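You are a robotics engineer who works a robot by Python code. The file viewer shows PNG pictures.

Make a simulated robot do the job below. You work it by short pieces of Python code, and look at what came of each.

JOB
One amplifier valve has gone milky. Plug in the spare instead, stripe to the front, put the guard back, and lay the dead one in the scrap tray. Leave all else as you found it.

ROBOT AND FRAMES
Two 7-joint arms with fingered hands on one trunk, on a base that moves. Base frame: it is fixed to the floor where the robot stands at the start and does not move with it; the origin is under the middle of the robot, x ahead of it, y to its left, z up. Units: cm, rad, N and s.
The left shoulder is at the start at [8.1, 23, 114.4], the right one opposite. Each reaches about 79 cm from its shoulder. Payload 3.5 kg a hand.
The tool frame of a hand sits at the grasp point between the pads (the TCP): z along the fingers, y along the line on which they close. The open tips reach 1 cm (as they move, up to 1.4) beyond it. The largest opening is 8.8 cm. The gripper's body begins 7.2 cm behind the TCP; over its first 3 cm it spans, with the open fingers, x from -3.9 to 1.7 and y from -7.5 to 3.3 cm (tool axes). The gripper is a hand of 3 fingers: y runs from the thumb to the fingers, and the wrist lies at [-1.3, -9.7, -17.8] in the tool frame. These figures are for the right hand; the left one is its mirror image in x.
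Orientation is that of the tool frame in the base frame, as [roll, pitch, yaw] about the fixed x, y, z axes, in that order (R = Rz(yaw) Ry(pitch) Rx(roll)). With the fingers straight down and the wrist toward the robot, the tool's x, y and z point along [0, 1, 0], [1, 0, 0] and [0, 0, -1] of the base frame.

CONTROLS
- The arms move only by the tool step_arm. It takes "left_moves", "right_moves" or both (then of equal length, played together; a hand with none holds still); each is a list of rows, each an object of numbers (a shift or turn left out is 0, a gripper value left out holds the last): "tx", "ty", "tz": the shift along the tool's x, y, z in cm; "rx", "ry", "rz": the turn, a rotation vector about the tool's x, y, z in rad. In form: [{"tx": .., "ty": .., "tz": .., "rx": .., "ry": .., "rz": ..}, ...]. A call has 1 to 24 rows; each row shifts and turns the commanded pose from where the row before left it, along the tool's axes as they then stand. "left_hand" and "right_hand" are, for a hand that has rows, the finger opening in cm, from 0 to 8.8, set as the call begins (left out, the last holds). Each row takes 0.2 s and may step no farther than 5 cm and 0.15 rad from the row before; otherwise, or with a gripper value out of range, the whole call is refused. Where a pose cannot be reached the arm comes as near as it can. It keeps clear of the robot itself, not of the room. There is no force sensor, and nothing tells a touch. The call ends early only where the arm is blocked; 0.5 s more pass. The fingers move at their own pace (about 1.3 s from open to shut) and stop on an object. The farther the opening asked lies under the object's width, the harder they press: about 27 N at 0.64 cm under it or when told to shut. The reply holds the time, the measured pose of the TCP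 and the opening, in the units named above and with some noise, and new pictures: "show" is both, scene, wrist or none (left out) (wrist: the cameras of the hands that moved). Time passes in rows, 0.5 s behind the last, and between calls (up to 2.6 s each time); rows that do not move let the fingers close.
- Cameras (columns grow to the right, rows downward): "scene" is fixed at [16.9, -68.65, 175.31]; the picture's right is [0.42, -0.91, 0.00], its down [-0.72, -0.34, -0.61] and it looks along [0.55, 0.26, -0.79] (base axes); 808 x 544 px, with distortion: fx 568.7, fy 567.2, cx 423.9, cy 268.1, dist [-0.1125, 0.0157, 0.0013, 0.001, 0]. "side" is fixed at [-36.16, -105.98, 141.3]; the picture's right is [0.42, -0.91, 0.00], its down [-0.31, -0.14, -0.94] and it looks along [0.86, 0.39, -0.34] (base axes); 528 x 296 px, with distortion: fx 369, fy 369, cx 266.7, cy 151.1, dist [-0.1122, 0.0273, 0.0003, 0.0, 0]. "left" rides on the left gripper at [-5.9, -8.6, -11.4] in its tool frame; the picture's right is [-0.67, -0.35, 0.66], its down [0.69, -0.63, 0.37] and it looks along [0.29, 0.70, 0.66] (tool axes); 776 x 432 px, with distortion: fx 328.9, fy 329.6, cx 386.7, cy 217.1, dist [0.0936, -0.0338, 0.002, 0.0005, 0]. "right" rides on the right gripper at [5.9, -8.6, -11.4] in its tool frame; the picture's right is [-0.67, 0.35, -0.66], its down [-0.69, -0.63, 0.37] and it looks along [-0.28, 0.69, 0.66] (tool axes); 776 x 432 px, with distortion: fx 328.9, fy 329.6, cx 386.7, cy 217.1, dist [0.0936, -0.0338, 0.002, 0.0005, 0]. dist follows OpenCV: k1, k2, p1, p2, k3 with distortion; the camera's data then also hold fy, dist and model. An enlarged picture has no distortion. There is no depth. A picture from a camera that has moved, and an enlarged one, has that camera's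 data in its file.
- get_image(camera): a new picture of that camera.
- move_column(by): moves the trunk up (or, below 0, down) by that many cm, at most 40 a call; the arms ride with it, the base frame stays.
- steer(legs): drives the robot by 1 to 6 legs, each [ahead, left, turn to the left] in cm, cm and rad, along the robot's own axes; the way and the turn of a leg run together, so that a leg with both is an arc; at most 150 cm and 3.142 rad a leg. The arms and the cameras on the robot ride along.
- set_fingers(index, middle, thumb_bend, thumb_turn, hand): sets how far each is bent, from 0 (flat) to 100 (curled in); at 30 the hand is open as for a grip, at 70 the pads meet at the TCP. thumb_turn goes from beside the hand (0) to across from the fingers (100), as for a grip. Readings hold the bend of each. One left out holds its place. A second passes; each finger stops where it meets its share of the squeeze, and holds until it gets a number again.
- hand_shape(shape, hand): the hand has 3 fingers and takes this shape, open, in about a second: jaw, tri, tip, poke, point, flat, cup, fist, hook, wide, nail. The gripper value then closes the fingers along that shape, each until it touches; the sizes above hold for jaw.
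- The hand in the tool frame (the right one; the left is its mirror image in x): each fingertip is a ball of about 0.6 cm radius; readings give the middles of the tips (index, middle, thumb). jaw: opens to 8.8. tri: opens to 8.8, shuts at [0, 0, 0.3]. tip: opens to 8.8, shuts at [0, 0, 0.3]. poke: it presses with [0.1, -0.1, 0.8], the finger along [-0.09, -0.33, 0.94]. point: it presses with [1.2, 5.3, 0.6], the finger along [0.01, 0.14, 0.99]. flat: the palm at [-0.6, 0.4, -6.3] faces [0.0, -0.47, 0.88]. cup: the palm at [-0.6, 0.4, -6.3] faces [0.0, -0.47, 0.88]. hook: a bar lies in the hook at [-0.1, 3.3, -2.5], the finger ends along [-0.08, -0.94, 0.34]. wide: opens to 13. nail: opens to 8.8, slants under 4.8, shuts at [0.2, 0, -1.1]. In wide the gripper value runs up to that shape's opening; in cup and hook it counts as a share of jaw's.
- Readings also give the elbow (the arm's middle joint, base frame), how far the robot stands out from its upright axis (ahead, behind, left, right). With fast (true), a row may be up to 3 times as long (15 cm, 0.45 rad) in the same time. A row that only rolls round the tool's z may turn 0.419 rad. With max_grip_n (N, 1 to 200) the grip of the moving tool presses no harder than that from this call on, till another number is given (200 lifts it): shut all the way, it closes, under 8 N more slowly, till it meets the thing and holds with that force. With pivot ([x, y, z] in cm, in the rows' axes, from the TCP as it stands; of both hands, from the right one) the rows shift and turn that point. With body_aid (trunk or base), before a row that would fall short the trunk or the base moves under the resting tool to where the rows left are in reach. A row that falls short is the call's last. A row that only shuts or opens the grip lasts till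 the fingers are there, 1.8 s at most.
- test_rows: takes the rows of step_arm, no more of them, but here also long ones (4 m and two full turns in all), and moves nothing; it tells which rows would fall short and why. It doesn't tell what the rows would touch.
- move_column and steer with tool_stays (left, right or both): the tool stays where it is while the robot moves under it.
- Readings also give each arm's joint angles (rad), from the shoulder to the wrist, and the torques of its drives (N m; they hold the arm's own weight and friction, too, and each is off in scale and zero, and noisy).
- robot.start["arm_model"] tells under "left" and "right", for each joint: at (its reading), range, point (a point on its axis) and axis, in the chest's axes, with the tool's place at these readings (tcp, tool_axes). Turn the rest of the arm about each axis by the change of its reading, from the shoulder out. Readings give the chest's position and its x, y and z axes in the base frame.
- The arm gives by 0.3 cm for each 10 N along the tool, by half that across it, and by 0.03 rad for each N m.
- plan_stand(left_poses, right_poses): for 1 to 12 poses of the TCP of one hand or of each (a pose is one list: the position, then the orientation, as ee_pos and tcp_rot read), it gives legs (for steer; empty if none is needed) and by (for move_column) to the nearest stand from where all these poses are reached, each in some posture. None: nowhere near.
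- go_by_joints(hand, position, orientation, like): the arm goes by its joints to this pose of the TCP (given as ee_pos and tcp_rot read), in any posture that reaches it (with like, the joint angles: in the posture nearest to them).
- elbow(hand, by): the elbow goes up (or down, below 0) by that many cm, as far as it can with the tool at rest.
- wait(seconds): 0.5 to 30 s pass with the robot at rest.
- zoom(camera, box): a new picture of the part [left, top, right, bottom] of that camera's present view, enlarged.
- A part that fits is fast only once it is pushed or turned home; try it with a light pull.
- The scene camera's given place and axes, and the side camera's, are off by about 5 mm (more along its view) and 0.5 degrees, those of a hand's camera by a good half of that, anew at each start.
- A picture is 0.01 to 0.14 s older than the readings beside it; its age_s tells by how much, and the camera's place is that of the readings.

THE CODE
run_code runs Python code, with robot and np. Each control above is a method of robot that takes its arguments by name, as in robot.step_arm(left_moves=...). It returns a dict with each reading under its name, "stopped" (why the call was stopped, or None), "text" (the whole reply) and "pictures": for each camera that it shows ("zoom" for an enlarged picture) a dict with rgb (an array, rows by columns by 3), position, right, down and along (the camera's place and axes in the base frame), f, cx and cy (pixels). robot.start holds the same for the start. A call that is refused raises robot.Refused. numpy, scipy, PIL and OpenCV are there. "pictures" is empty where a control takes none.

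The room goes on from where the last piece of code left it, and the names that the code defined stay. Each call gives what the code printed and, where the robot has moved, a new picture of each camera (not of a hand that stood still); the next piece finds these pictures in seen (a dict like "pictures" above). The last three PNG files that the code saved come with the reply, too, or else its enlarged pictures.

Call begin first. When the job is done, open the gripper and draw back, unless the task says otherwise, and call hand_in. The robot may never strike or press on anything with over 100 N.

Request:
begin()

```text
The code runs in /workdir/runs/start0.
time_s: 0.0
left_ee_pos: [49.09, -7.25, 109.99]
left_tcp_rot: [-3.14, -0.001, 1.573]
left_opening: 8.78
left_shape: jaw
left_bend: [30.0, 30.0, 30.0, 97.0]
left_fingertips: [[-0.52, 4.9, 0.23], [0.87, 4.99, 0.26], [0.01, -4.99, 0.11]]
left_joint angles: [2.361, 0.567, -1.616, 1.623, -2.044, 1.567, -2.028]
left_joint torques: [8.76, 4.62, 4.12, -2.97, -0.32, -0.24, 0.17]
left_elbow: [32.53, 21.77, 132.36]
right_ee_pos: [35.57, -37.8, 96.99]
right_tcp_rot: [-3.139, 0.001, 1.571]
right_opening: 8.74
right_shape: jaw
right_bend: [30.0, 30.0, 30.0, 97.0]
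right_fingertips: [[0.48, 4.92, 0.18], [-0.91, 5.03, 0.32], [-0.08, -5.04, 0.1]]
right_joint angles: [0.415, 2.566, -0.705, 2.494, 1.086, -0.218, 1.391]
right_joint torques: [3.69, 5.93, 2.87, -3.65, -0.02, 0.21, -0.11]
right_elbow: [5.85, -42.13, 135.72]
trunk travel left (down, up): [-19.9, 25.6]
robot x, y, heading: [-0.03, 0.03, -0.002]
stands out: [55.6, 23.0, 29.7, 49.6]
chest position: [2.46, -0.09, 111.99]
chest axes: [[0.9846, 0.0003, -0.175], [0.0, 1.0, 0.0015], [0.175, -0.0014, 0.9846]]
at 0 s; pictures: scene, right, left, side
```

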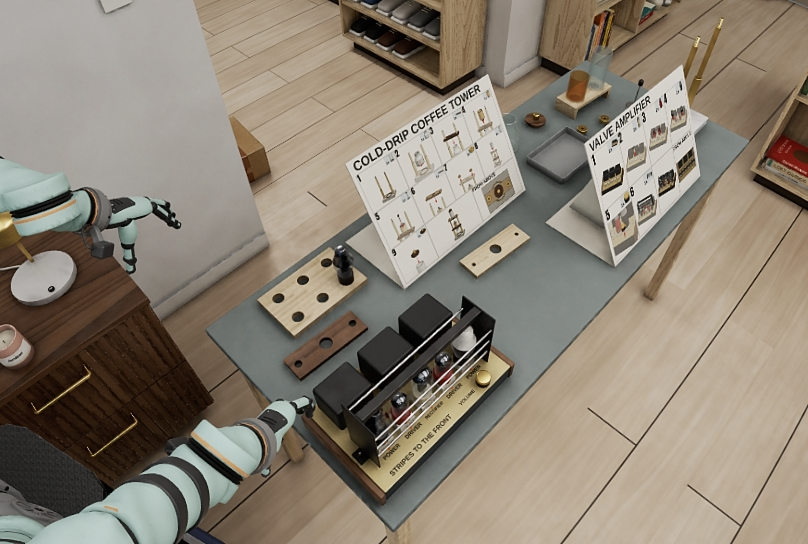

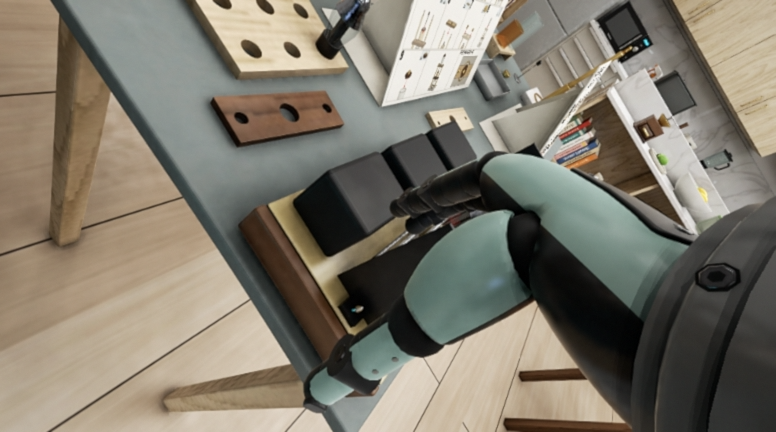

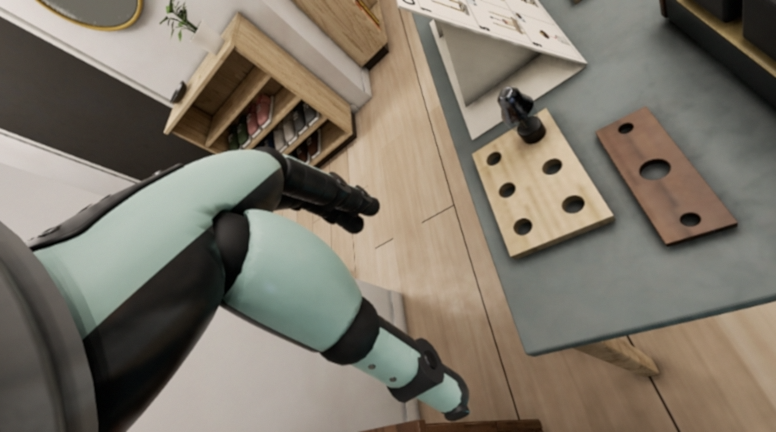

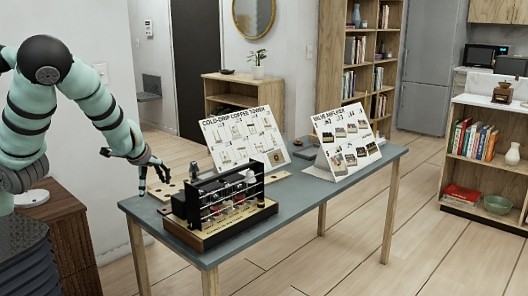

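```python
from PIL import Image
import cv2
def save(p,name):
    Image.fromarray(np.asarray(p['rgb']).astype('uint8')).save(name)
def Z(cam,box,name=None):
    r=robot.zoom(camera=cam,box=box)
    p=r['pictures']['zoom']
    if name: save(p,name)
    return p
a=Z('scene',[570,60,715,270],'a.png')
b=Z('scene',[290,280,530,510],'b.png')
c=Z('side',[150,150,300,260],'c.png')
print({k:(v if k!='rgb' else v.shape) for k,v in a.items()})
print(robot.start.keys())
print(robot.start['arm_model'])
```

```text
{'position': array([ 16.9 , -68.65, 175.31]), 'right': array([ 0.425 , -0.9052,  0.    ]), 'down': array([-0.7176, -0.337 , -0.6095]), 'along': array([ 0.5517,  0.2591, -0.7928]), 'f': 1403.4, 'cx': -153.7, 'cy': 540.4, 'age_s': 0.057, 'rgb': (545, 808, 3)}
dict_keys(['stopped', 'text', 'time_s', 'left_ee_pos', 'left_tcp_rot', 'left_opening', 'left_shape', 'left_bend', 'left_fingertips', 'left_joint angles', 'left_joint torques', 'left_elbow', 'right_ee_pos', 'right_tcp_rot', 'right_opening', 'right_shape', 'right_bend', 'right_fingertips', 'right_joint angles', 'right_joint torques', 'right_elbow', 'trunk travel left (down, up)', 'robot x, y, heading', 'stands out', 'chest position', 'chest axes', 'pictures', 'arm_model'])
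{'left': {'at': [2.36108, 0.56741, -1.61687, 1.62368, -2.04396, 1.56748, -2.02807], 'range': [[-1.15192, 2.96706], [-0.40143, 2.56563], [-2.56563, 2.56563], [0.03491, 2.51327], [-2.86234, 2.86234], [-2.86234, 2.86234], [-3.00197, 3.00197]], 'point': [[3.69, 17.46, 0.06], [5.09, 23.2, 3.31], [11.2, 23.66, 9.94], [26.1, 21.94, 25.03], [29.75, 13.08, 25.55], [33.3, -5.73, 22.18], [37.33, -5.74, 18.44]], 'axis': [[0.0005, -0.9558, -0.2942], [-0.7124, -0.2068, 0.6707], [-0.6767, -0.0507, -0.7345], [0.703, 0.2516, -0.6652], [-0.1825, 0.9678, 0.1732], [0.1611, 0.3845, 0.909], [-0.7334, 0.001, 0.6798]], 'slides': [False, False, False, False, False, False, False], 'tcp': [45.97, -7.03, 6.39], 'tool_axes': [[-0.0007, 1.0, -0.0023], [0.9843, 0.0011, 0.1765], [0.1765, -0.0022, -0.9843]]}, 'right': {'at': [0.41556, 2.56494, -0.70476, 2.4946, 1.0849, -0.21782, 1.39173], 'range': [[-1.15192, 2.96706], [-0.40143, 2.56563], [-2.56563, 2.56563], [0.03491, 2.51327], [-2.86234, 2.86234], [-2.86234, 2.86234], [-3.00197, 3.00197]], 'point': [[3.68, -17.14, 0.11], [4.48, -23.83, 0.28], [2.13, -28.89, 7.38], [-0.77, -41.96, 23.91], [7.7, -42.29, 19.42], [22.26, -38.76, 7.04], [26.29, -38.76, 3.3]], 'axis': [[-0.001, -0.9549, 0.2969], [-0.9139, -0.1196, -0.388], [-0.2605, -0.5601, 0.7864], [0.3548, 0.702, 0.6175], [0.7491, 0.1817, -0.637], [0.9465, -0.1525, 0.2844], [0.7328, -0.0007, -0.6804]], 'slides': [False, False, False, False, False, False, False], 'tcp': [34.92, -37.51, -8.77], 'tool_axes': [[-0.0012, 1.0, -0.0024], [0.9844, 0.0016, 0.1757], [0.1757, -0.0021, -0.9844]]}}
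at 0 s; pictures: a.png, b.png, c.png
```

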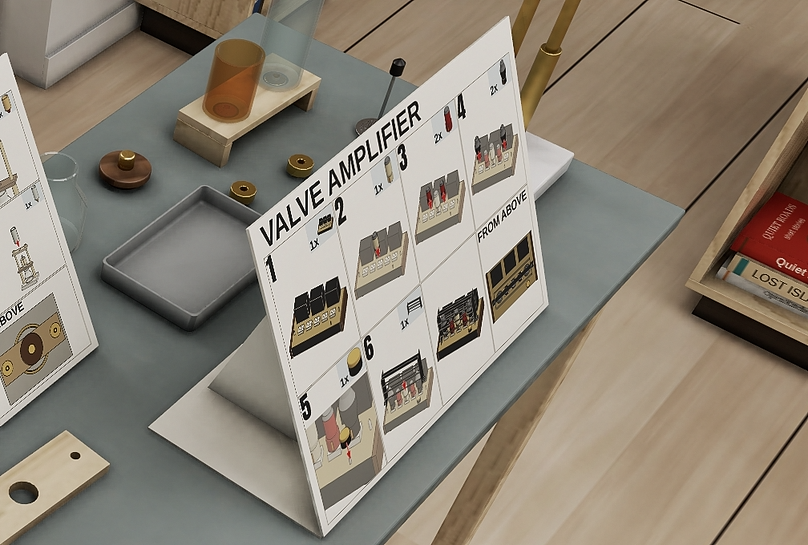

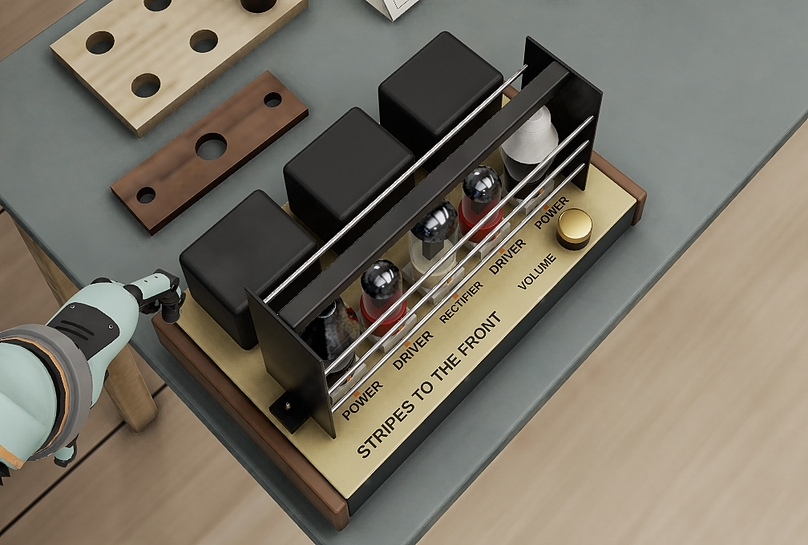

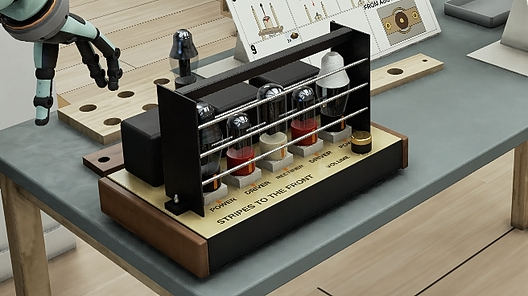

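```python
a=Z('scene',[600,170,690,260],'a.png')
b=Z('scene',[420,290,520,400],'b.png')
c=Z('scene',[300,230,390,300],'c.png')
```

```text
at 0 s; pictures: a.png, b.png, c.png
```

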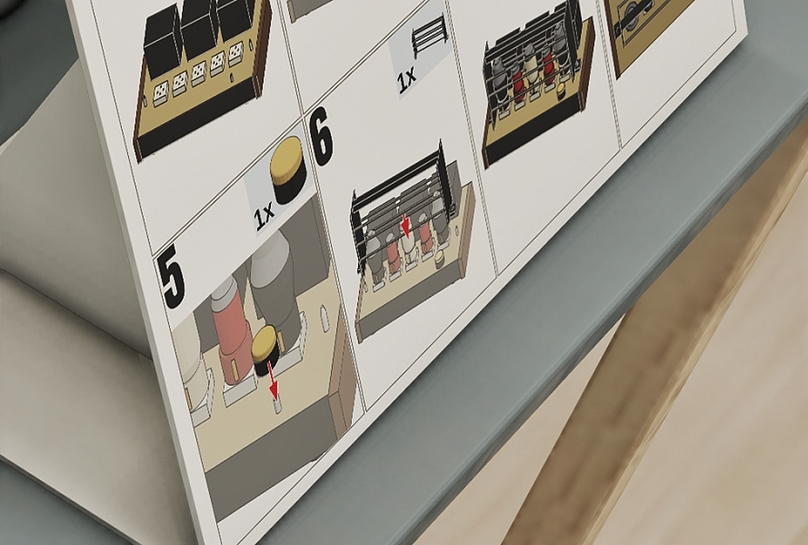

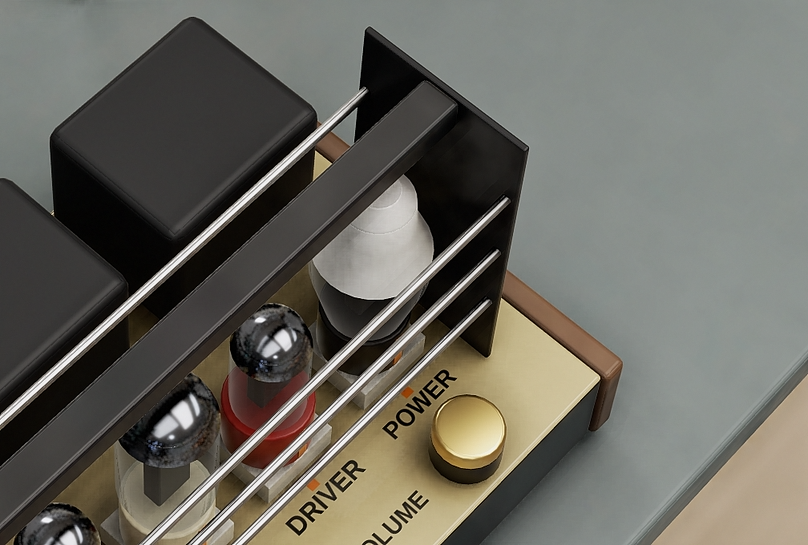

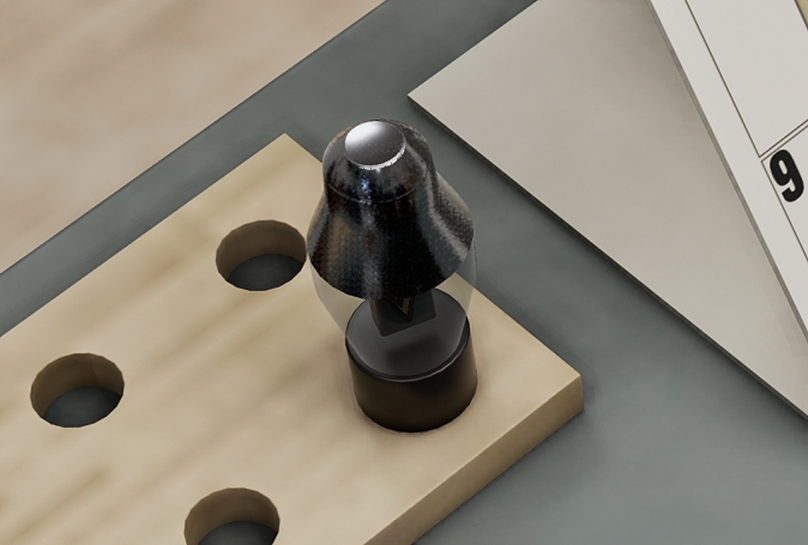

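```python
a=Z('scene',[330,380,440,490],'a.png')
b=Z('side',[200,155,290,230],'b.png')
c=Z('scene',[490,20,760,200],'c.png')
```

```text
at 0 s; pictures: a.png, b.png, c.png
```

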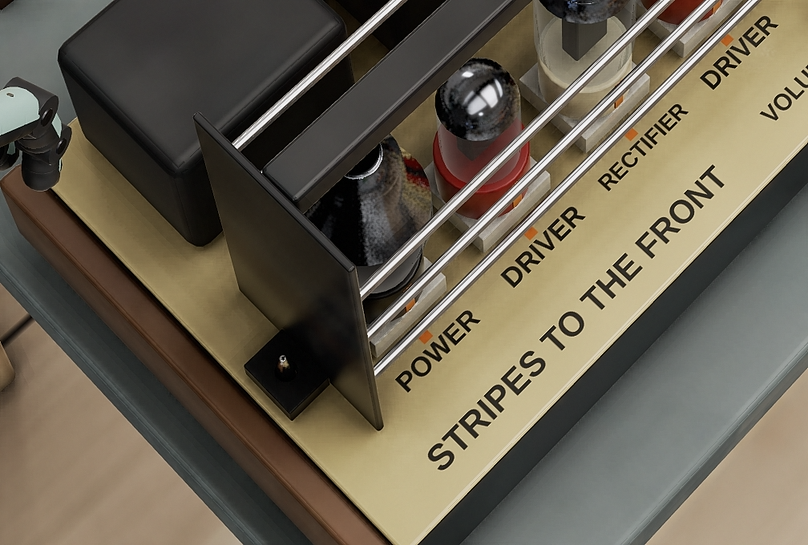

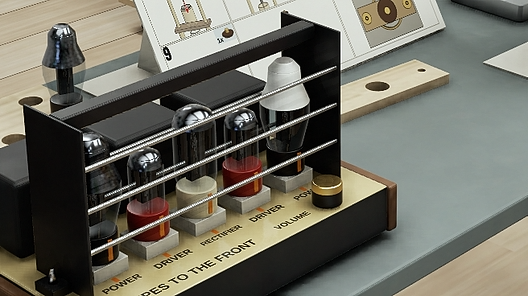

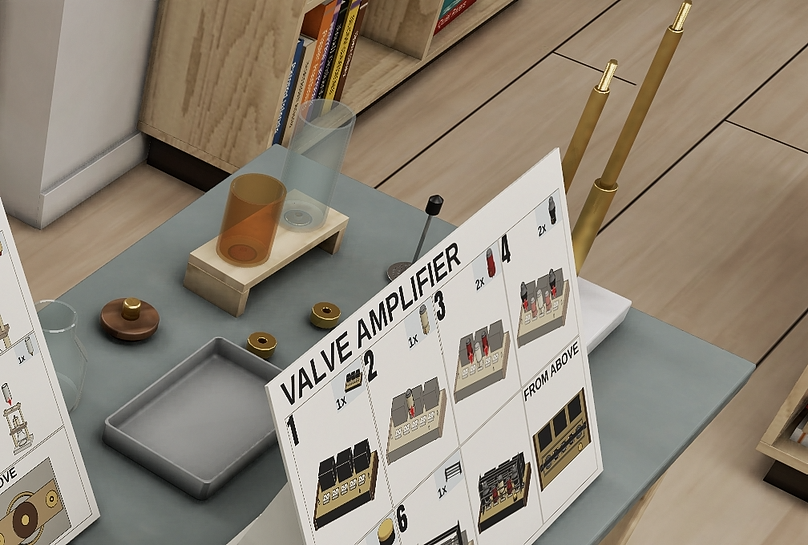

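```python
from scipy.spatial.transform import Rotation as Rot
np.set_printoptions(precision=2,suppress=True,linewidth=150)
S0=robot.start['pictures']
for k,p in S0.items(): print(k,{a:(b if a!='rgb' else b.shape) for a,b in p.items()})
def KD(p):
    K=np.array([[p['f'],0,p['cx']],[0,p.get('fy',p['f']),p['cy']],[0,0,1.]])
    D=np.array(p.get('dist',[0,0,0,0,0]),float)
    return K,D
def CR(p):
    return np.array([p['right'],p['down'],p['along']],float).T
def ray(p,uv):
    K,D=KD(p)
    n=cv2.undistortPointsIter(np.array([[uv]],float),K,D,None,None,(3,100,1e-9))[0,0]
    d=CR(p)@np.array([n[0],n[1],1.]); return np.array(p['position'],float),d/np.linalg.norm(d)
def onz(p,uv,z):
    o,d=ray(p,uv); return o+d*(z-o[2])/d[2]
def onax(p,uv,ax,v):
    o,d=ray(p,uv); return o+d*(v-o[ax])/d[ax]
def tri(*obs):
    A=np.zeros((3,3));b=np.zeros(3);rs=[]
    for p,uv in obs:
        o,d=ray(p,uv);M=np.eye(3)-np.outer(d,d);A+=M;b+=M@o;rs.append((o,M))
    X=np.linalg.solve(A,b)
    return X,np.array([np.linalg.norm(M@(X-o)) for o,M in rs])
def proj(p,X):
    K,D=KD(p);X=np.atleast_2d(np.array(X,float))
    c=(X-np.array(p['position']))@CR(p)
    return cv2.projectPoints(c,np.zeros(3),np.zeros(3),K,D)[0][:,0]
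sc,sd,L,R=S0['scene'],S0['side'],S0['left'],S0['right']
print('table near-left',tri((sc,(206,330)),(sd,(117,203)),(L,(527,354))))
print('table near-right',tri((sc,(393,529)),(sd,(207,267))))
print('table far-right',tri((sc,(748,140)),(sd,(409,149))))
zs=Z('scene',[290,280,530,510]); zd=Z('side',[150,150,300,260])
for n,a,b in [('guard near front top',(326,365),(197,101)),('guard near back top',(247,288),(158,85)),('guard far front top',(602,92),(369,35)),('guard far back top',(528,36),(331,22)),('guard near front bot',(336,438),(203,216)),('pin',(288,405),(177,197)),('knob',(574,221),(362,134)),('amp corner',(348,500),(208,238))]:
    print(n,tri((zs,a),(zd,b)))
```

```text
scene {'position': array([ 16.9 , -68.65, 175.31]), 'right': array([ 0.42, -0.91,  0.  ]), 'down': array([-0.72, -0.34, -0.61]), 'along': array([ 0.55,  0.26, -0.79]), 'f': 568.7, 'cx': 423.9, 'cy': 268.1, 'fy': 567.2, 'dist': array([-0.11,  0.02,  0.  ,  0.  ,  0.  ]), 'model': 'radial', 'age_s': 0.057, 'rgb': (544, 808, 3)}
right {'position': array([ 26.91, -32.03, 108.43]), 'right': array([ 0.35, -0.67,  0.65]), 'down': array([-0.63, -0.69, -0.37]), 'along': array([ 0.69, -0.28, -0.66]), 'f': 328.9, 'cx': 386.7, 'cy': 217.1, 'fy': 329.6, 'dist': array([ 0.09, -0.03,  0.  ,  0.  ,  0.  ]), 'model': 'radial', 'age_s': 0.027, 'rgb': (432, 776, 3)}
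left {'position': array([ 40.57, -13.2 , 121.4 ]), 'right': array([-0.35, -0.67, -0.66]), 'down': array([-0.63,  0.69, -0.36]), 'along': array([ 0.69,  0.29, -0.66]), 'f': 328.9, 'cx': 386.7, 'cy': 217.1, 'fy': 329.6, 'dist': array([ 0.09, -0.03,  0.  ,  0.  ,  0.  ]), 'model': 'radial', 'age_s': 0.021, 'rgb': (432, 776, 3)}
side {'position': array([ -36.16, -105.98,  141.3 ]), 'right': array([ 0.42, -0.91,  0.  ]), 'down': array([-0.31, -0.14, -0.94]), 'along': array([ 0.86,  0.39, -0.34]), 'f': 369.0, 'cx': 266.7, 'cy': 151.1, 'fy': 369.0, 'dist': array([-0.11,  0.03,  0.  ,  0.  ,  0.  ]), 'model': 'radial', 'age_s': 0.057, 'rgb': (296, 528, 3)}
table near-left (array([53.07, -1.35, 75.2 ]), array([0.57, 0.38, 0.4 ]))
table near-right (array([ 34.53, -54.97,  76.03]), array([0.25, 0.25]))
table far-right (array([166.4 , -99.19,  75.68]), array([0.15, 0.15]))
guard near front top (array([ 41.08, -49.76,  96.77]), array([0.04, 0.04]))
guard near back top (array([ 43.62, -42.7 ,  96.24]), array([0.12, 0.12]))
guard far front top (array([ 67.09, -57.92,  96.31]), array([0.09, 0.09]))
guard far back top (array([ 69.44, -51.3 ,  96.19]), array([0.04, 0.04]))
guard near front bot (array([ 41.1 , -49.48,  82.63]), array([0.05, 0.05]))
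pin (array([ 41.44, -45.71,  83.92]), array([0.17, 0.17]))
knob (array([ 62.9 , -58.67,  84.5 ]), array([0.09, 0.09]))
amp corner (array([ 37.82, -52.22,  82.48]), array([0.13, 0.13]))
at 0 s; pictures: 011_zoom.png, 012_zoom.png
```

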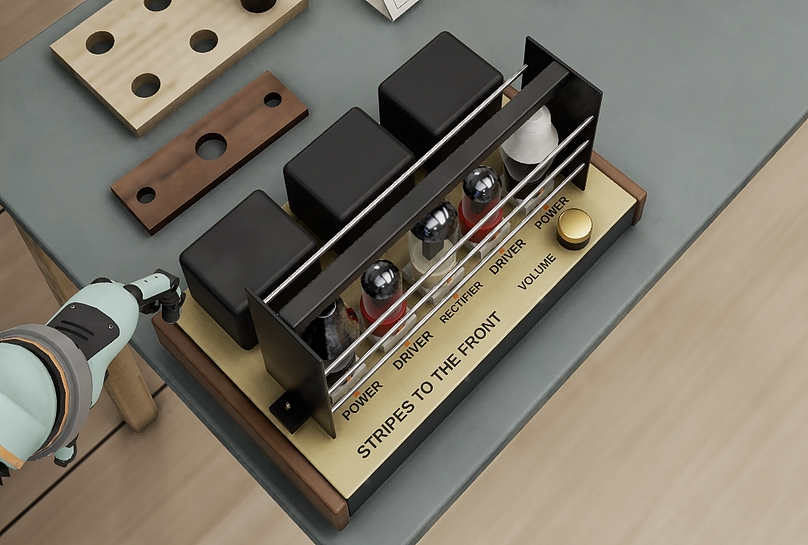

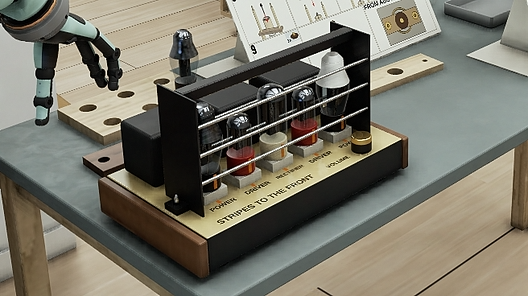

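```python
th=np.arctan2(-44.2,131.9)
U=np.array([np.cos(th),np.sin(th),0]);V=np.array([-np.sin(th),np.cos(th),0]);O=np.array([34.5,-55.0,0])
def W(u,v,z): return O+u*U+v*V+np.array([0,0,z])
def T(X):
    X=np.array(X)-O; return np.array([X@U,X@V,X[2]])
def ortho(p,z,ur,vr,s,name=None,grid=10):
    us=np.arange(ur[0],ur[1],1/s);vs=np.arange(vr[1],vr[0],-1/s)
    uu,vv=np.meshgrid(us,vs)
    X=O+uu[...,None]*U+vv[...,None]*V+np.array([0,0,z])
    px=proj(p,X.reshape(-1,3)).reshape(*uu.shape,2).astype('float32')
    im=cv2.remap(np.asarray(p['rgb']),px[...,0],px[...,1],cv2.INTER_CUBIC)
    c=(X-np.array(p['position']))@CR(p)
    im[(c[...,2]<=0)|(np.hypot(c[...,0],c[...,1])>1.6*c[...,2])]=0
    im=np.ascontiguousarray(im)
    if grid:
        ov=im.copy()
        for u in np.arange(np.ceil(ur[0]/grid)*grid,ur[1],grid):
            x=int(round((u-ur[0])*s));cv2.line(ov,(x,0),(x,im.shape[0]),(0,255,255),1);cv2.putText(im,'%g'%u,(x+2,12),0,.4,(255,0,0),1);cv2.putText(ov,'%g'%u,(x+2,12),0,.4,(255,0,0),1)
        for v in np.arange(np.ceil(vr[0]/grid)*grid,vr[1],grid):
            y=int(round((vr[1]-v)*s));cv2.line(ov,(0,y),(im.shape[1],y),(0,255,255),1);cv2.putText(im,'%g'%v,(2,y-2),0,.4,(255,0,0),1);cv2.putText(ov,'%g'%v,(2,y-2),0,.4,(255,0,0),1)
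        im=cv2.addWeighted(im,.7,ov,.3,0)
    if name: Image.fromarray(im).save(name)
    return im
ortho(sc,75.8,(-15,150),(-15,70),7,'a.png')
ortho(sc,0,(-100,280),(-130,150),3,'b.png',20)
ortho(sd,0,(-100,280),(-150,150),3,'c.png',20)
print(T([0,0,0]),T(sc['position']),T(sd['position']))
for X in [[41.08,-49.76,96.77],[43.62,-42.7,96.24],[67.09,-57.92,96.31],[69.44,-51.3,96.19],[41.44,-45.71,83.92],[62.9,-58.67,84.5]]: print(T(X))
```

```text
[-50.19  41.19   0.  ] [-12.35 -18.53 175.31] [-50.8  -70.79 141.3 ]
[ 4.57  7.06 96.77]
[ 4.74 14.56 96.24]
[31.83  7.59 96.31]
[31.95 14.61 96.19]
[ 3.63 11.01 83.92]
[28.09  5.54 84.5 ]
at 0 s; pictures: a.png, b.png, c.png
```

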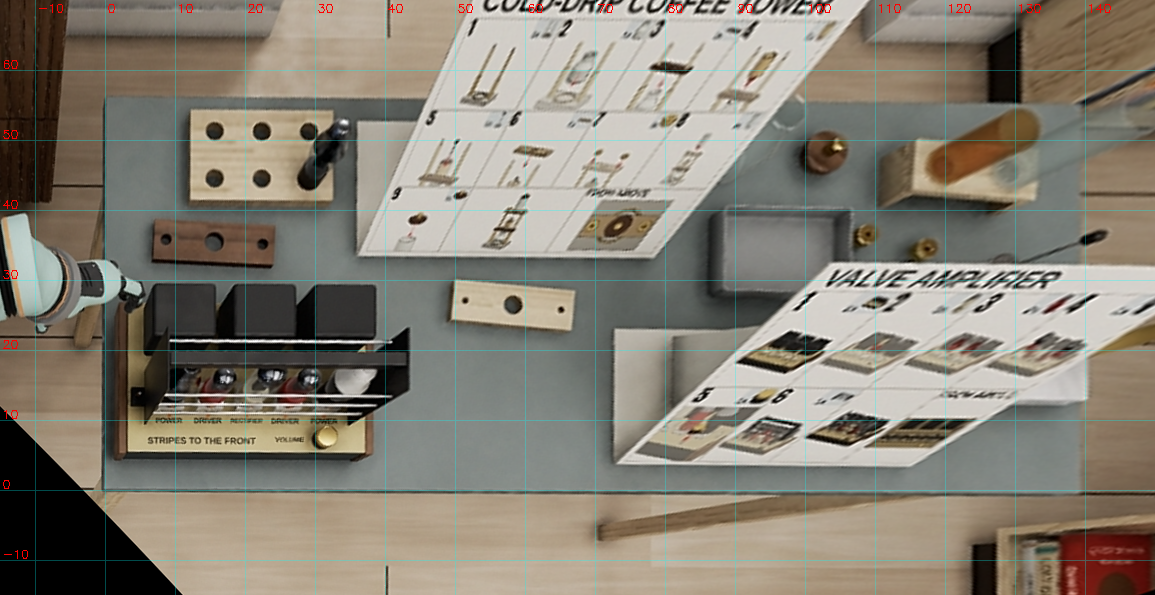

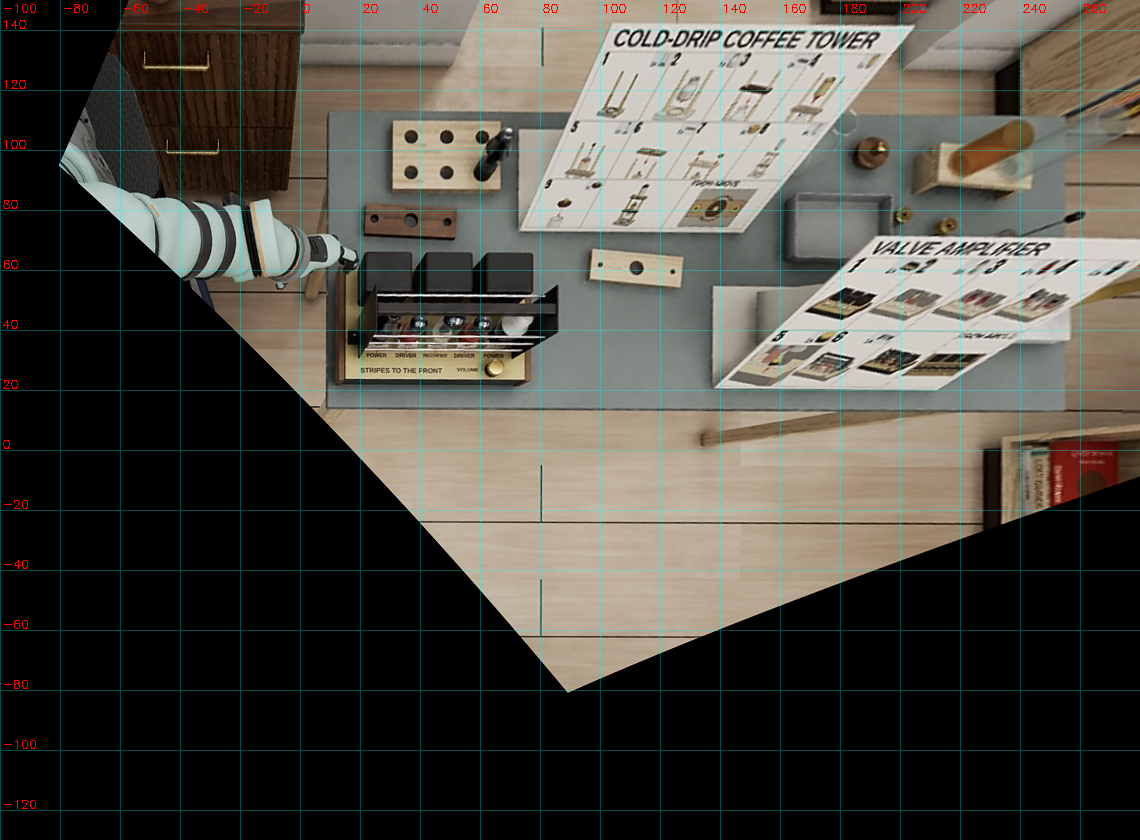

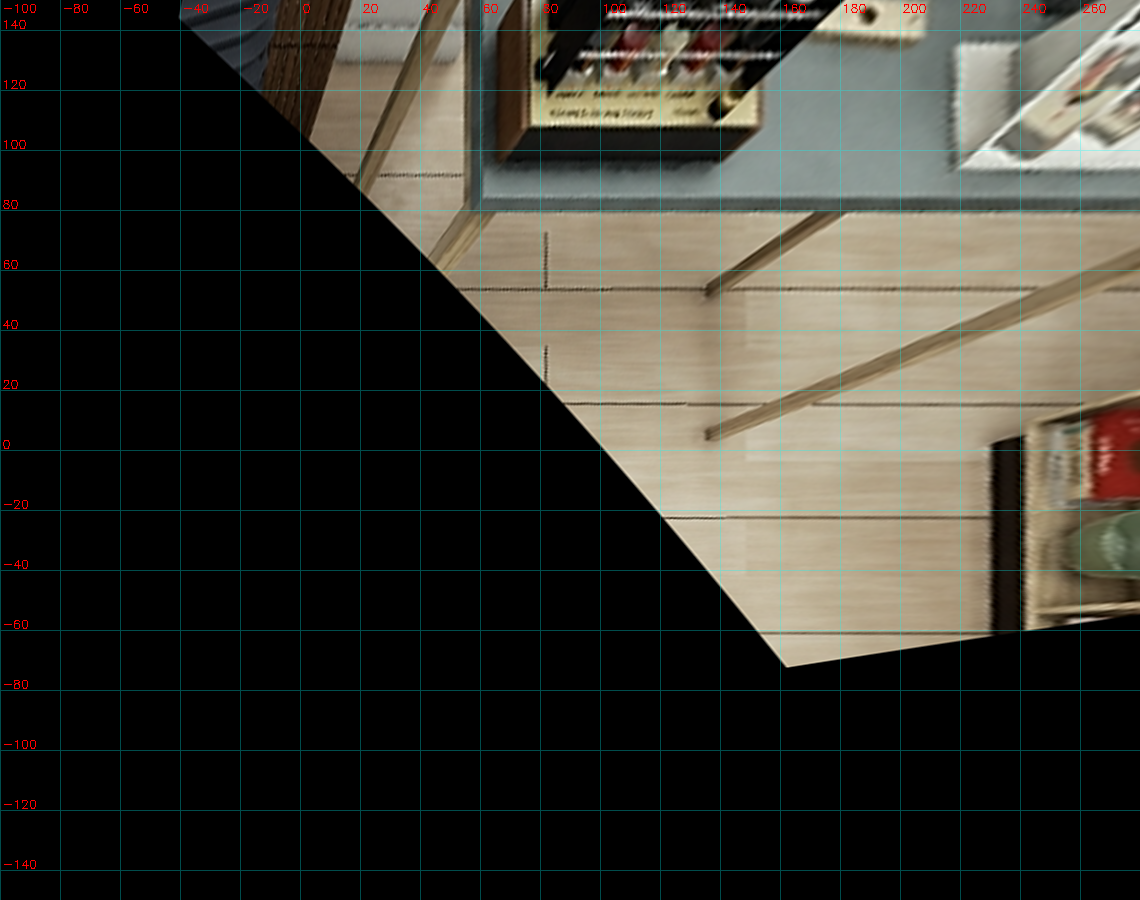

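```python
for uv in [(520,376),(505,425),(167,400),(60,243)]: print(T(onz(R,uv,0)))
for n,uv in [('amp card TL',((586,140),(311,116))),('amp card TR',((682,65),(360,100))),('coffee TL',((345,163),(198,121))),('coffee TR',((486,74),(269,105))),('spare top',((340,247),(194,162)))]:
    X,e=tri((sc,uv[0]),(sd,uv[1]));print(n,T(X),e)
ST={}
def upd(r):
    ST.update({k:v for k,v in r.items() if k not in('pictures',)})
    if r.get('stopped'): print('STOPPED:',r['stopped'])
    return r
upd(robot.start)
def pose(h): return np.array(ST[h+'_ee_pos'],float),Rot.from_euler('xyz',ST[h+'_tcp_rot']).as_matrix()
RT=np.array([U,V,[0,0,1]]).T   # table->base
def rows_to(p0,R0,p1,R1,step=4.0,rs=0.12,nmin=1):
    dv=Rot.from_matrix(R0.T@R1).as_rotvec()
    n=max(nmin,int(np.ceil(np.linalg.norm(p1-p0)/step)),int(np.ceil(np.linalg.norm(dv)/rs)))
    rows=[];Rc=R0.copy()
    for i in range(n):
        t=Rc.T@(p1-p0)/n; r=dv/n
        rows.append(dict(tx=float(t[0]),ty=float(t[1]),tz=float(t[2]),rx=float(r[0]),ry=float(r[1]),rz=float(r[2])))
        Rc=Rc@Rot.from_rotvec(r).as_matrix()
    return rows
def show(h):
    p,Rm=pose(h);Rt=RT.T@Rm
    print(h,'T',T(p),'x',np.round(Rt[:,0],3),'y',np.round(Rt[:,1],3),'z',np.round(Rt[:,2],3),'open',ST[h+'_opening'],'q',ST[h+'_joint angles'],'elbow',T(ST[h+'_elbow']))
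def move(h,p1,R1=None,step=4.0,rs=0.12,nmin=1,**kw):
    p0,R0=pose(h)
    if R1 is None:R1=R0
    rows=rows_to(p0,R0,np.array(p1,float),R1,step,rs,nmin)
    for i in range(0,len(rows),24):
        r=upd(robot.step_arm(**{h+'_moves':rows[i:i+24]},**kw))
        if r.get('stopped'): break
    p,Rm=pose(h)
    print('err',p-p1,'rot',np.round(Rot.from_matrix(Rm@R1.T).as_rotvec(),3))
    return r
def test(h,p1,R1=None):
    p0,R0=pose(h)
    if R1 is None:R1=R0
    r=robot.test_rows(**{h+'_moves':rows_to(p0,R0,np.array(p1,float),R1,12,0.4)})
    print(r['text'])
def down(yaw):
    # fingers down, tool y along table direction yaw (0 = +u, pi/2 = +v)
    y=np.array([np.cos(yaw),np.sin(yaw),0]);z=np.array([0,0,-1.]);x=np.cross(y,z)
    return RT@np.array([x,y,z]).T
def eul(Rm): return [float(a) for a in Rot.from_matrix(Rm).as_euler('xyz')]
AM=robot.start['arm_model']
def chest(): return np.array(ST['chest position'],float),np.array(ST['chest axes'],float).T
def fk(h,q,ch=None):
    m=AM[h];Rm=np.eye(3);t=np.zeros(3);pts=[]
    for i in range(7):
        a=np.array(m['axis'][i]);a=a/np.linalg.norm(a);p=np.array(m['point'][i])
        pts.append(Rm@p+t)
        Ri=Rot.from_rotvec(a*(q[i]-m['at'][i])).as_matrix()
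        t=t+Rm@(p-Ri@p);Rm=Rm@Ri
    c,Rc=ch or chest()
    return c+Rc@(Rm@np.array(m['tcp'])+t),Rc@Rm@np.array(m['tool_axes']).T,c+np.array(pts)@Rc.T
print(fk('right',ST['right_joint angles']),pose('right'))
show('right');show('left')
```

```text
[ 133.56 -103.23    0.  ]
[ 102.26 -103.47    0.  ]
[2.72 5.48 0.  ]
[ 2.81 51.24 -0.  ]
amp card TL [ 73.11  19.01 102.86] [0.2 0.2]
amp card TR [110.59  17.09 104.39] [0.01 0.01]
coffee TL [ 35.98  48.42 102.52] [0.06 0.06]
coffee TR [ 77.99  48.23 102.23] [0.18 0.18]
spare top [28.7  43.46 88.  ] [0.3 0.3]
(array([ 35.3 , -37.63,  97.2 ]), array([[-0.,  1.,  0.],
       [ 1.,  0., -0.],
       [-0.,  0., -1.]]), array([[  6.1 , -17.23, 111.43],
       [  6.92, -23.92, 111.45],
       [  5.85, -28.98, 118.85],
       [  5.89, -42.06, 135.62],
       [ 13.44, -42.39, 129.72],
       [ 25.61, -38.87, 114.98],
       [ 28.92, -38.88, 110.59]])) (array([ 35.57, -37.8 ,  96.99]), array([[-0.,  1., -0.],
       [ 1.,  0., -0.],
       [-0., -0., -1.]]))
right T [-4.45 16.65 96.99] x [-0.32  0.95 -0.  ] y [ 0.95  0.32 -0.  ] z [-0. -0. -1.] open 8.74 q [0.415, 2.566, -0.705, 2.494, 1.086, -0.218, 1.391] elbow [-31.25   3.1  135.72]
left T [ -1.34  49.91 109.99] x [-0.32  0.95  0.  ] y [ 0.95  0.32 -0.  ] z [-0.  0. -1.] open 8.78 q [2.361, 0.567, -1.616, 1.623, -2.044, 1.567, -2.028] elbow [-26.26  72.17 132.36]
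at 0 s; pictures: none, as the robot has not moved
```

```python
a=Z('left',[480,80,570,160],'a.png')
b=Z('right',[290,0,390,70],'b.png')
c=Z('side',[175,155,215,195],'c.png')
```

```text
at 0 s; pictures: a.png, b.png, c.png
```

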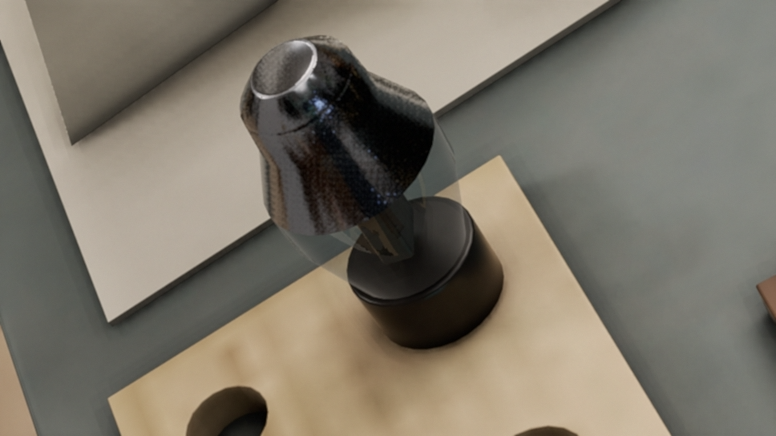

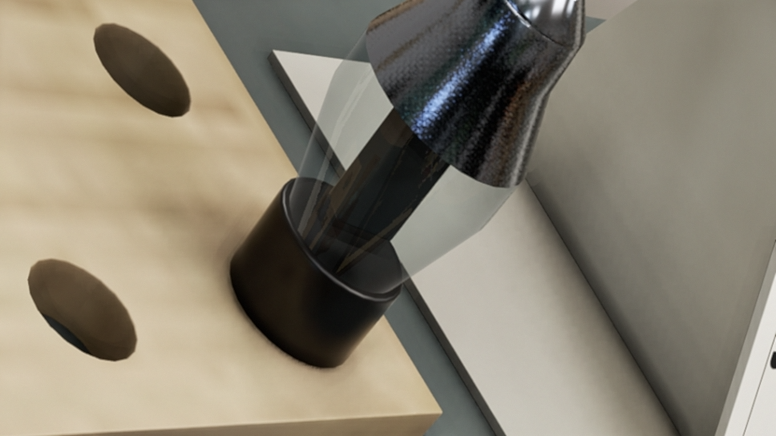

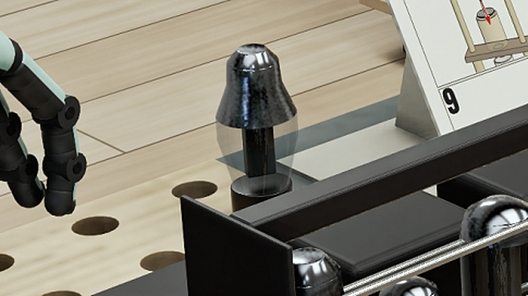

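```python
from scipy.optimize import least_squares
def chest_at(u,v,hd,dz=0):
    b=W(u,v,0);Rz=Rot.from_euler('z',hd+th).as_matrix()
    return b+Rz@np.array([2.5,0,112+dz]),Rz@Rot.from_euler('y',0.176).as_matrix()
def ik(h,p,Rm,ch=None,q0=None,n=8,seed=0):
    rg=np.array(AM[h]['range']);rng=np.random.default_rng(seed);out=[]
    mid=rg.mean(1);hw=(rg[:,1]-rg[:,0])/2
    for i in range(n):
        qs=np.array(q0) if (q0 is not None and i==0) else mid+hw*rng.uniform(-.7,.7,7)
        qs=np.clip(qs,rg[:,0]+.021,rg[:,1]-.021)
        def f(q):
            a,b,_=fk(h,q,ch)
            return np.r_[a-p,30*Rot.from_matrix(b@Rm.T).as_rotvec(),0.15*((q-mid)/hw)**3]
        s=least_squares(f,qs,bounds=(rg[:,0]+.02,rg[:,1]-.02),max_nfev=40)
        e=np.linalg.norm(s.fun[:6]);out.append((e>0.3,s.cost,e,s.x))
    out.sort(key=lambda t:t[:2]);return out
for h,name,P,yaw in [('right','guard',(18,11,96),90),('right','park',(53,14,89),90),('left','dead',(28,11,91),90),('left','spare',(28.7,43.5,84),90),('right','dead',(28,11,91),90),('right','spare',(28.7,43.5,84),90)]:
    for st in [(38,-28,90),(20,-28,90)]:
        ch=chest_at(st[0],st[1],np.radians(st[2]))
        o=ik(h,W(*P),down(np.radians(yaw)),ch,n=3)[0]
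        print(h,name,st,round(o[2],2),o[3],T(fk(h,o[3],ch)[2][3]))
r=robot.plan_stand(right_poses=[list(W(28,11,91))+eul(down(np.pi/2)),list(W(28.7,43.5,84))+eul(down(np.pi/2)),list(W(53,14,89))+eul(down(np.pi/2)),list(W(18,11,112))+eul(down(np.pi/2))])
print(r['text'])
```

```text
right guard (38, -28, 90) 0.02 [ 1.9   0.01 -1.3   1.51  1.74 -2.13  2.58] [ 47.34   7.33 115.06]
right guard (20, -28, 90) 0.01 [ 2.28  0.58 -1.79  2.2   1.67 -1.48  2.63] [ 42.6    6.12 129.85]
right park (38, -28, 90) 0.0 [ 1.13  1.09 -1.06  2.43  1.32 -1.94  2.15] [ 82.77   0.76 106.1 ]
right park (20, -28, 90) 0.0 [ 0.56  1.75 -0.65  2.36  1.14 -1.05  1.48] [ 73.11 -15.14 116.37]
left dead (38, -28, 90) 0.0 [ 1.6   0.97 -1.46  2.48  1.46 -1.94  2.54] [ -0.99   6.45 114.34]
left dead (20, -28, 90) 0.0 [ 2.01  0.35 -1.65  1.98  1.64 -1.75  2.7 ] [  1.81   9.4  120.58]
left spare (38, -28, 90) 0.0 [ 1.46  0.44 -1.19  0.83  1.21 -1.13  1.15] [ 12.24   9.78 105.91]
left spare (20, -28, 90) 3.32 [ 1.69 -0.11 -1.57  0.2  -2.11  0.96 -2.53] [ 11.28   6.18 107.37]
right dead (38, -28, 90) 0.0 [ 2.03  0.3  -1.64  1.92  1.65 -1.74  2.69] [ 54.29   9.09 120.58]
right dead (20, -28, 90) 0.0 [ 1.66  0.9  -1.51  2.45  1.47 -1.93  2.59] [ 56.53   7.53 115.41]
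right spare (38, -28, 90) 3.45 [ 1.67 -0.11 -1.39  0.2   1.36 -0.97  1.12] [ 46.3    6.11 107.4 ]
right spare (20, -28, 90) 0.0 [ 1.47  0.43 -1.2   0.82  1.22 -1.12  1.15] [ 45.18   9.82 106.11]
legs: [[22.5, -30.0, 0.0], [0.0, 0.0, 0.524]]
by: -10.0
at 0 s; pictures: scene, side
```

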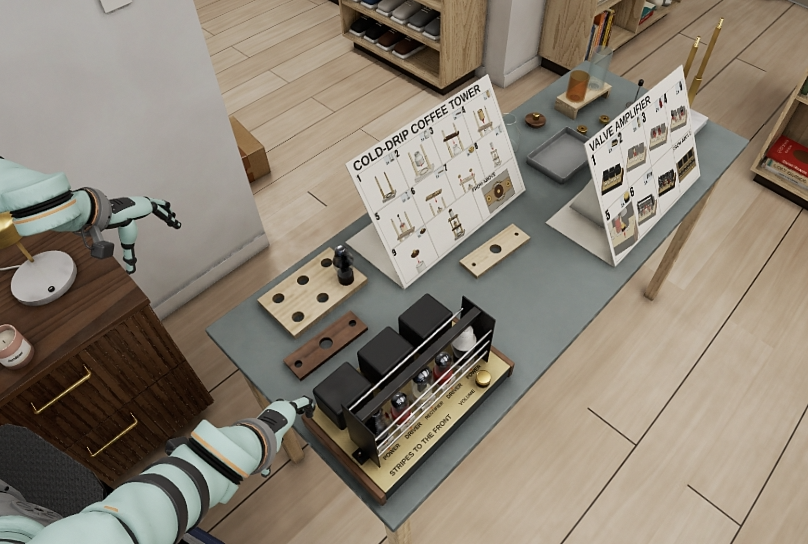

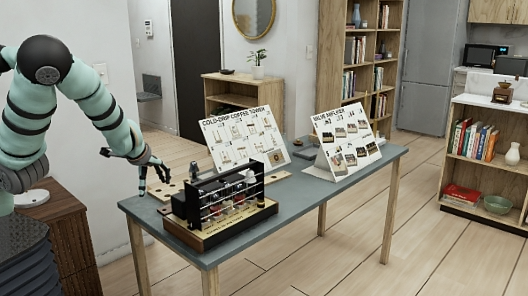

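```python
move('right',W(-6,16,112))
test('right',W(-20,-12,112),down(np.radians(-60)))
show('right')
```

```text
err [-0.13 -0.06  0.  ] rot [-0. -0.  0.]
right hand would fall short: row 2, 3, 4 (row 2: joint 2 at its end (1 is at the shoulder); short by 3.9 cm and 0.175 rad; another posture of the arm reaches the last pose; with body_aid the robot looks for a place from which the rows are in reach)
right fingertips at the last pose, as now bent (base frame): [[13.3, -64.6, 111.9], [11.9, -65.0, 111.8], [10.8, -55.0, 112.0]]
right T [ -6.11  15.9  112.  ] x [-0.32  0.95 -0.  ] y [ 0.95  0.32 -0.  ] z [ 0. -0. -1.] open 8.78 q [1.25, 2.524, -0.796, 2.347, 2.382, -1.079, 0.672] elbow [-39.89  -3.44 129.02]
at 2 s; pictures: scene, right, side
```

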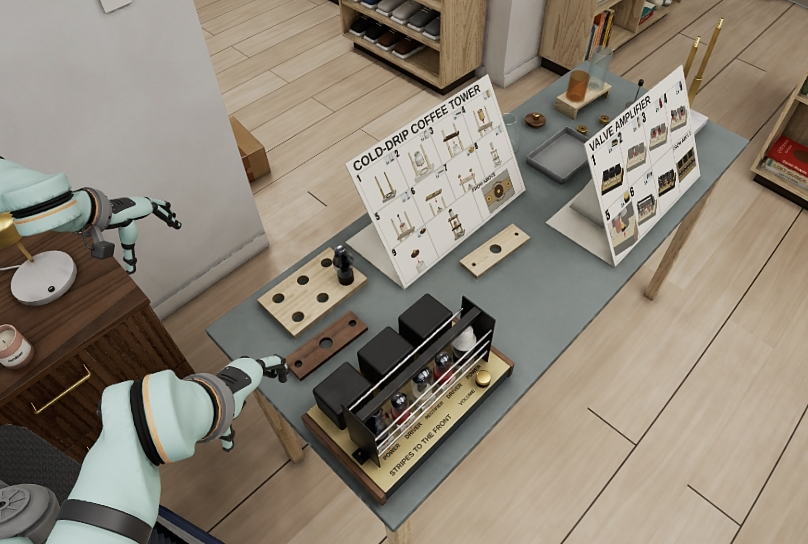

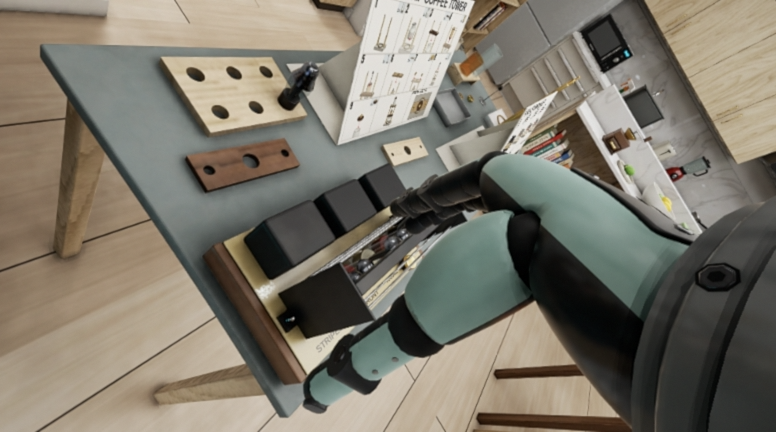

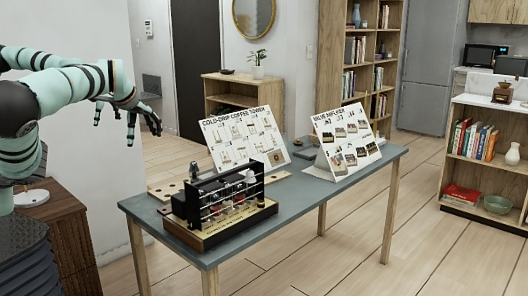

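```python
def gj(h,p,Rm,like=None):
    kw={} if like is None else {'like':[float(a) for a in like]}
    r=upd(robot.go_by_joints(hand=h,position=[float(a) for a in p],orientation=eul(Rm),**kw))
    show(h);return r
o=ik('right',W(-22,-18,112),down(np.radians(-75)),q0=ST['right_joint angles'],n=6)
for a in o: print(round(a[2],2),a[3],T(fk('right',a[3])[2][3]))
gj('right',W(-22,-18,112),down(np.radians(-75)),o[0][3])
```

```text
0.0 [ 1.99  0.94  1.35  2.03 -1.01 -1.6  -0.58] [ -8.26  13.41 125.4 ]
0.0 [ 2.05  0.93  1.36  2.03 -1.07 -1.52 -0.61] [ -8.74  14.01 126.84]
0.0 [ 2.12  0.91  1.36  2.03 -1.13 -1.45 -0.64] [ -9.32  14.56 128.26]
5.98 [-1.11  0.98  1.88  1.88 -2.84  2.49  2.98] [-50.08  -7.79 113.97]
7.7 [ 2.17  2.55 -1.38  1.73  2.3  -2.84  2.18] [-39.82  -8.   115.54]
8.95 [-1.13  2.55 -1.87  1.72  1.03  1.92  1.55] [-15.33   4.87 125.15]
right T [-22.   -17.96 112.02] x [0.97 0.26 0.  ] y [ 0.26 -0.97 -0.01] z [ 0.    0.01 -1.  ] open 8.78 q [1.99, 0.951, 1.339, 2.03, -1.005, -1.623, -0.571] elbow [ -8.43  13.1  125.41]
at 8 s; pictures: scene, right, side
```

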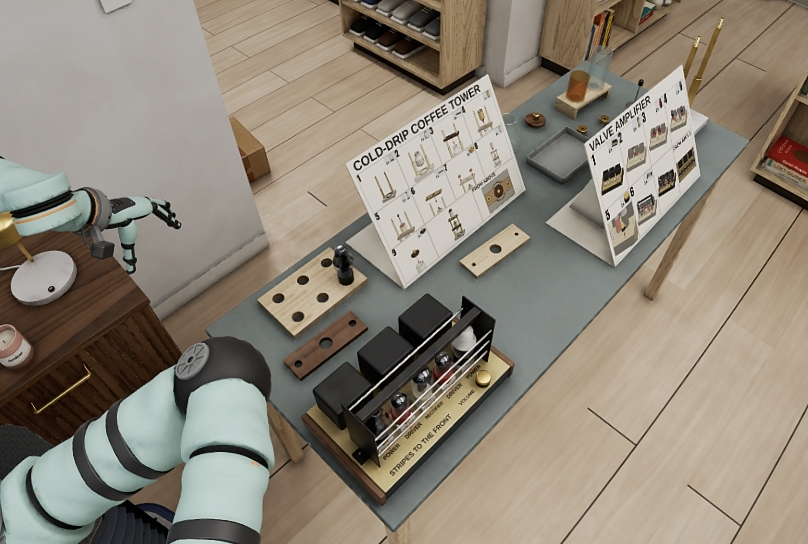

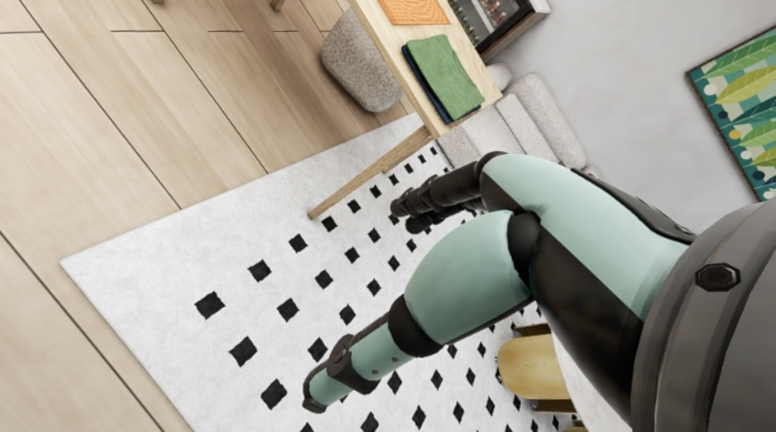

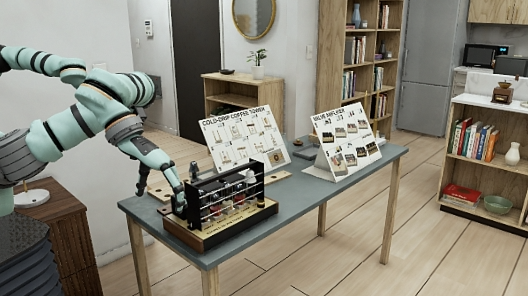

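```python
p=seen['right']
ortho(p,0,(-160,140),(-220,60),3,'a.png',20)
for uv in [(60,262),(312,216),(160,2),(277,10)]: print(T(onz(p,uv,0)))
print(T(onz(p,(436,138),73)),T(onz(p,(350,0),73)),ST['stands out'])
def lookR(h,campos,target,roll=0,up=(0,0,1)):
    # tool pose so that the hand camera sits at campos and looks at target
    s=1 if h=='right' else -1
    cp=np.array([5.9*s,-8.6,-11.4]);al=np.array([-0.283*s,0.695,0.66]);al/=np.linalg.norm(al)
    d=np.array(target,float)-campos;d/=np.linalg.norm(d)
    yaw=np.arctan2(d[1],d[0])-th+s*0.386
    R0=down(yaw);a=R0@al
    ax=np.cross(a,d);R1=Rot.from_rotvec(ax/max(np.linalg.norm(ax),1e-9)*np.arccos(np.clip(a@d,-1,1))).as_matrix()@R0
    R1=Rot.from_rotvec(d*roll).as_matrix()@R1
    return campos-R1@cp,R1
Rn=down(np.radians(-75)); Rn=Rn@Rot.from_rotvec([0.75,0,0]).as_matrix()
print(RT.T@Rn)
test('right',W(-25,-5,108),Rn)
```

```text
[ 11.36 -27.46   0.  ]
[ -13.82 -103.95    0.  ]
[  92.72 -104.55    0.  ]
[  91.72 -166.97    0.  ]
[ -16.84 -105.31   73.  ] [  30.72 -105.15   73.  ] [55.6, 23.0, 29.7, 71.5]
[[ 0.97  0.19 -0.18]
 [ 0.26 -0.71  0.66]
 [ 0.   -0.68 -0.73]]
every row is in reach
right fingertips at the last pose, as now bent (base frame): [[9.5, -55.3, 104.4], [8.1, -55.3, 104.3], [9.4, -48.1, 111.2]]
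at 8 s; pictures: scene, side, a.png
```

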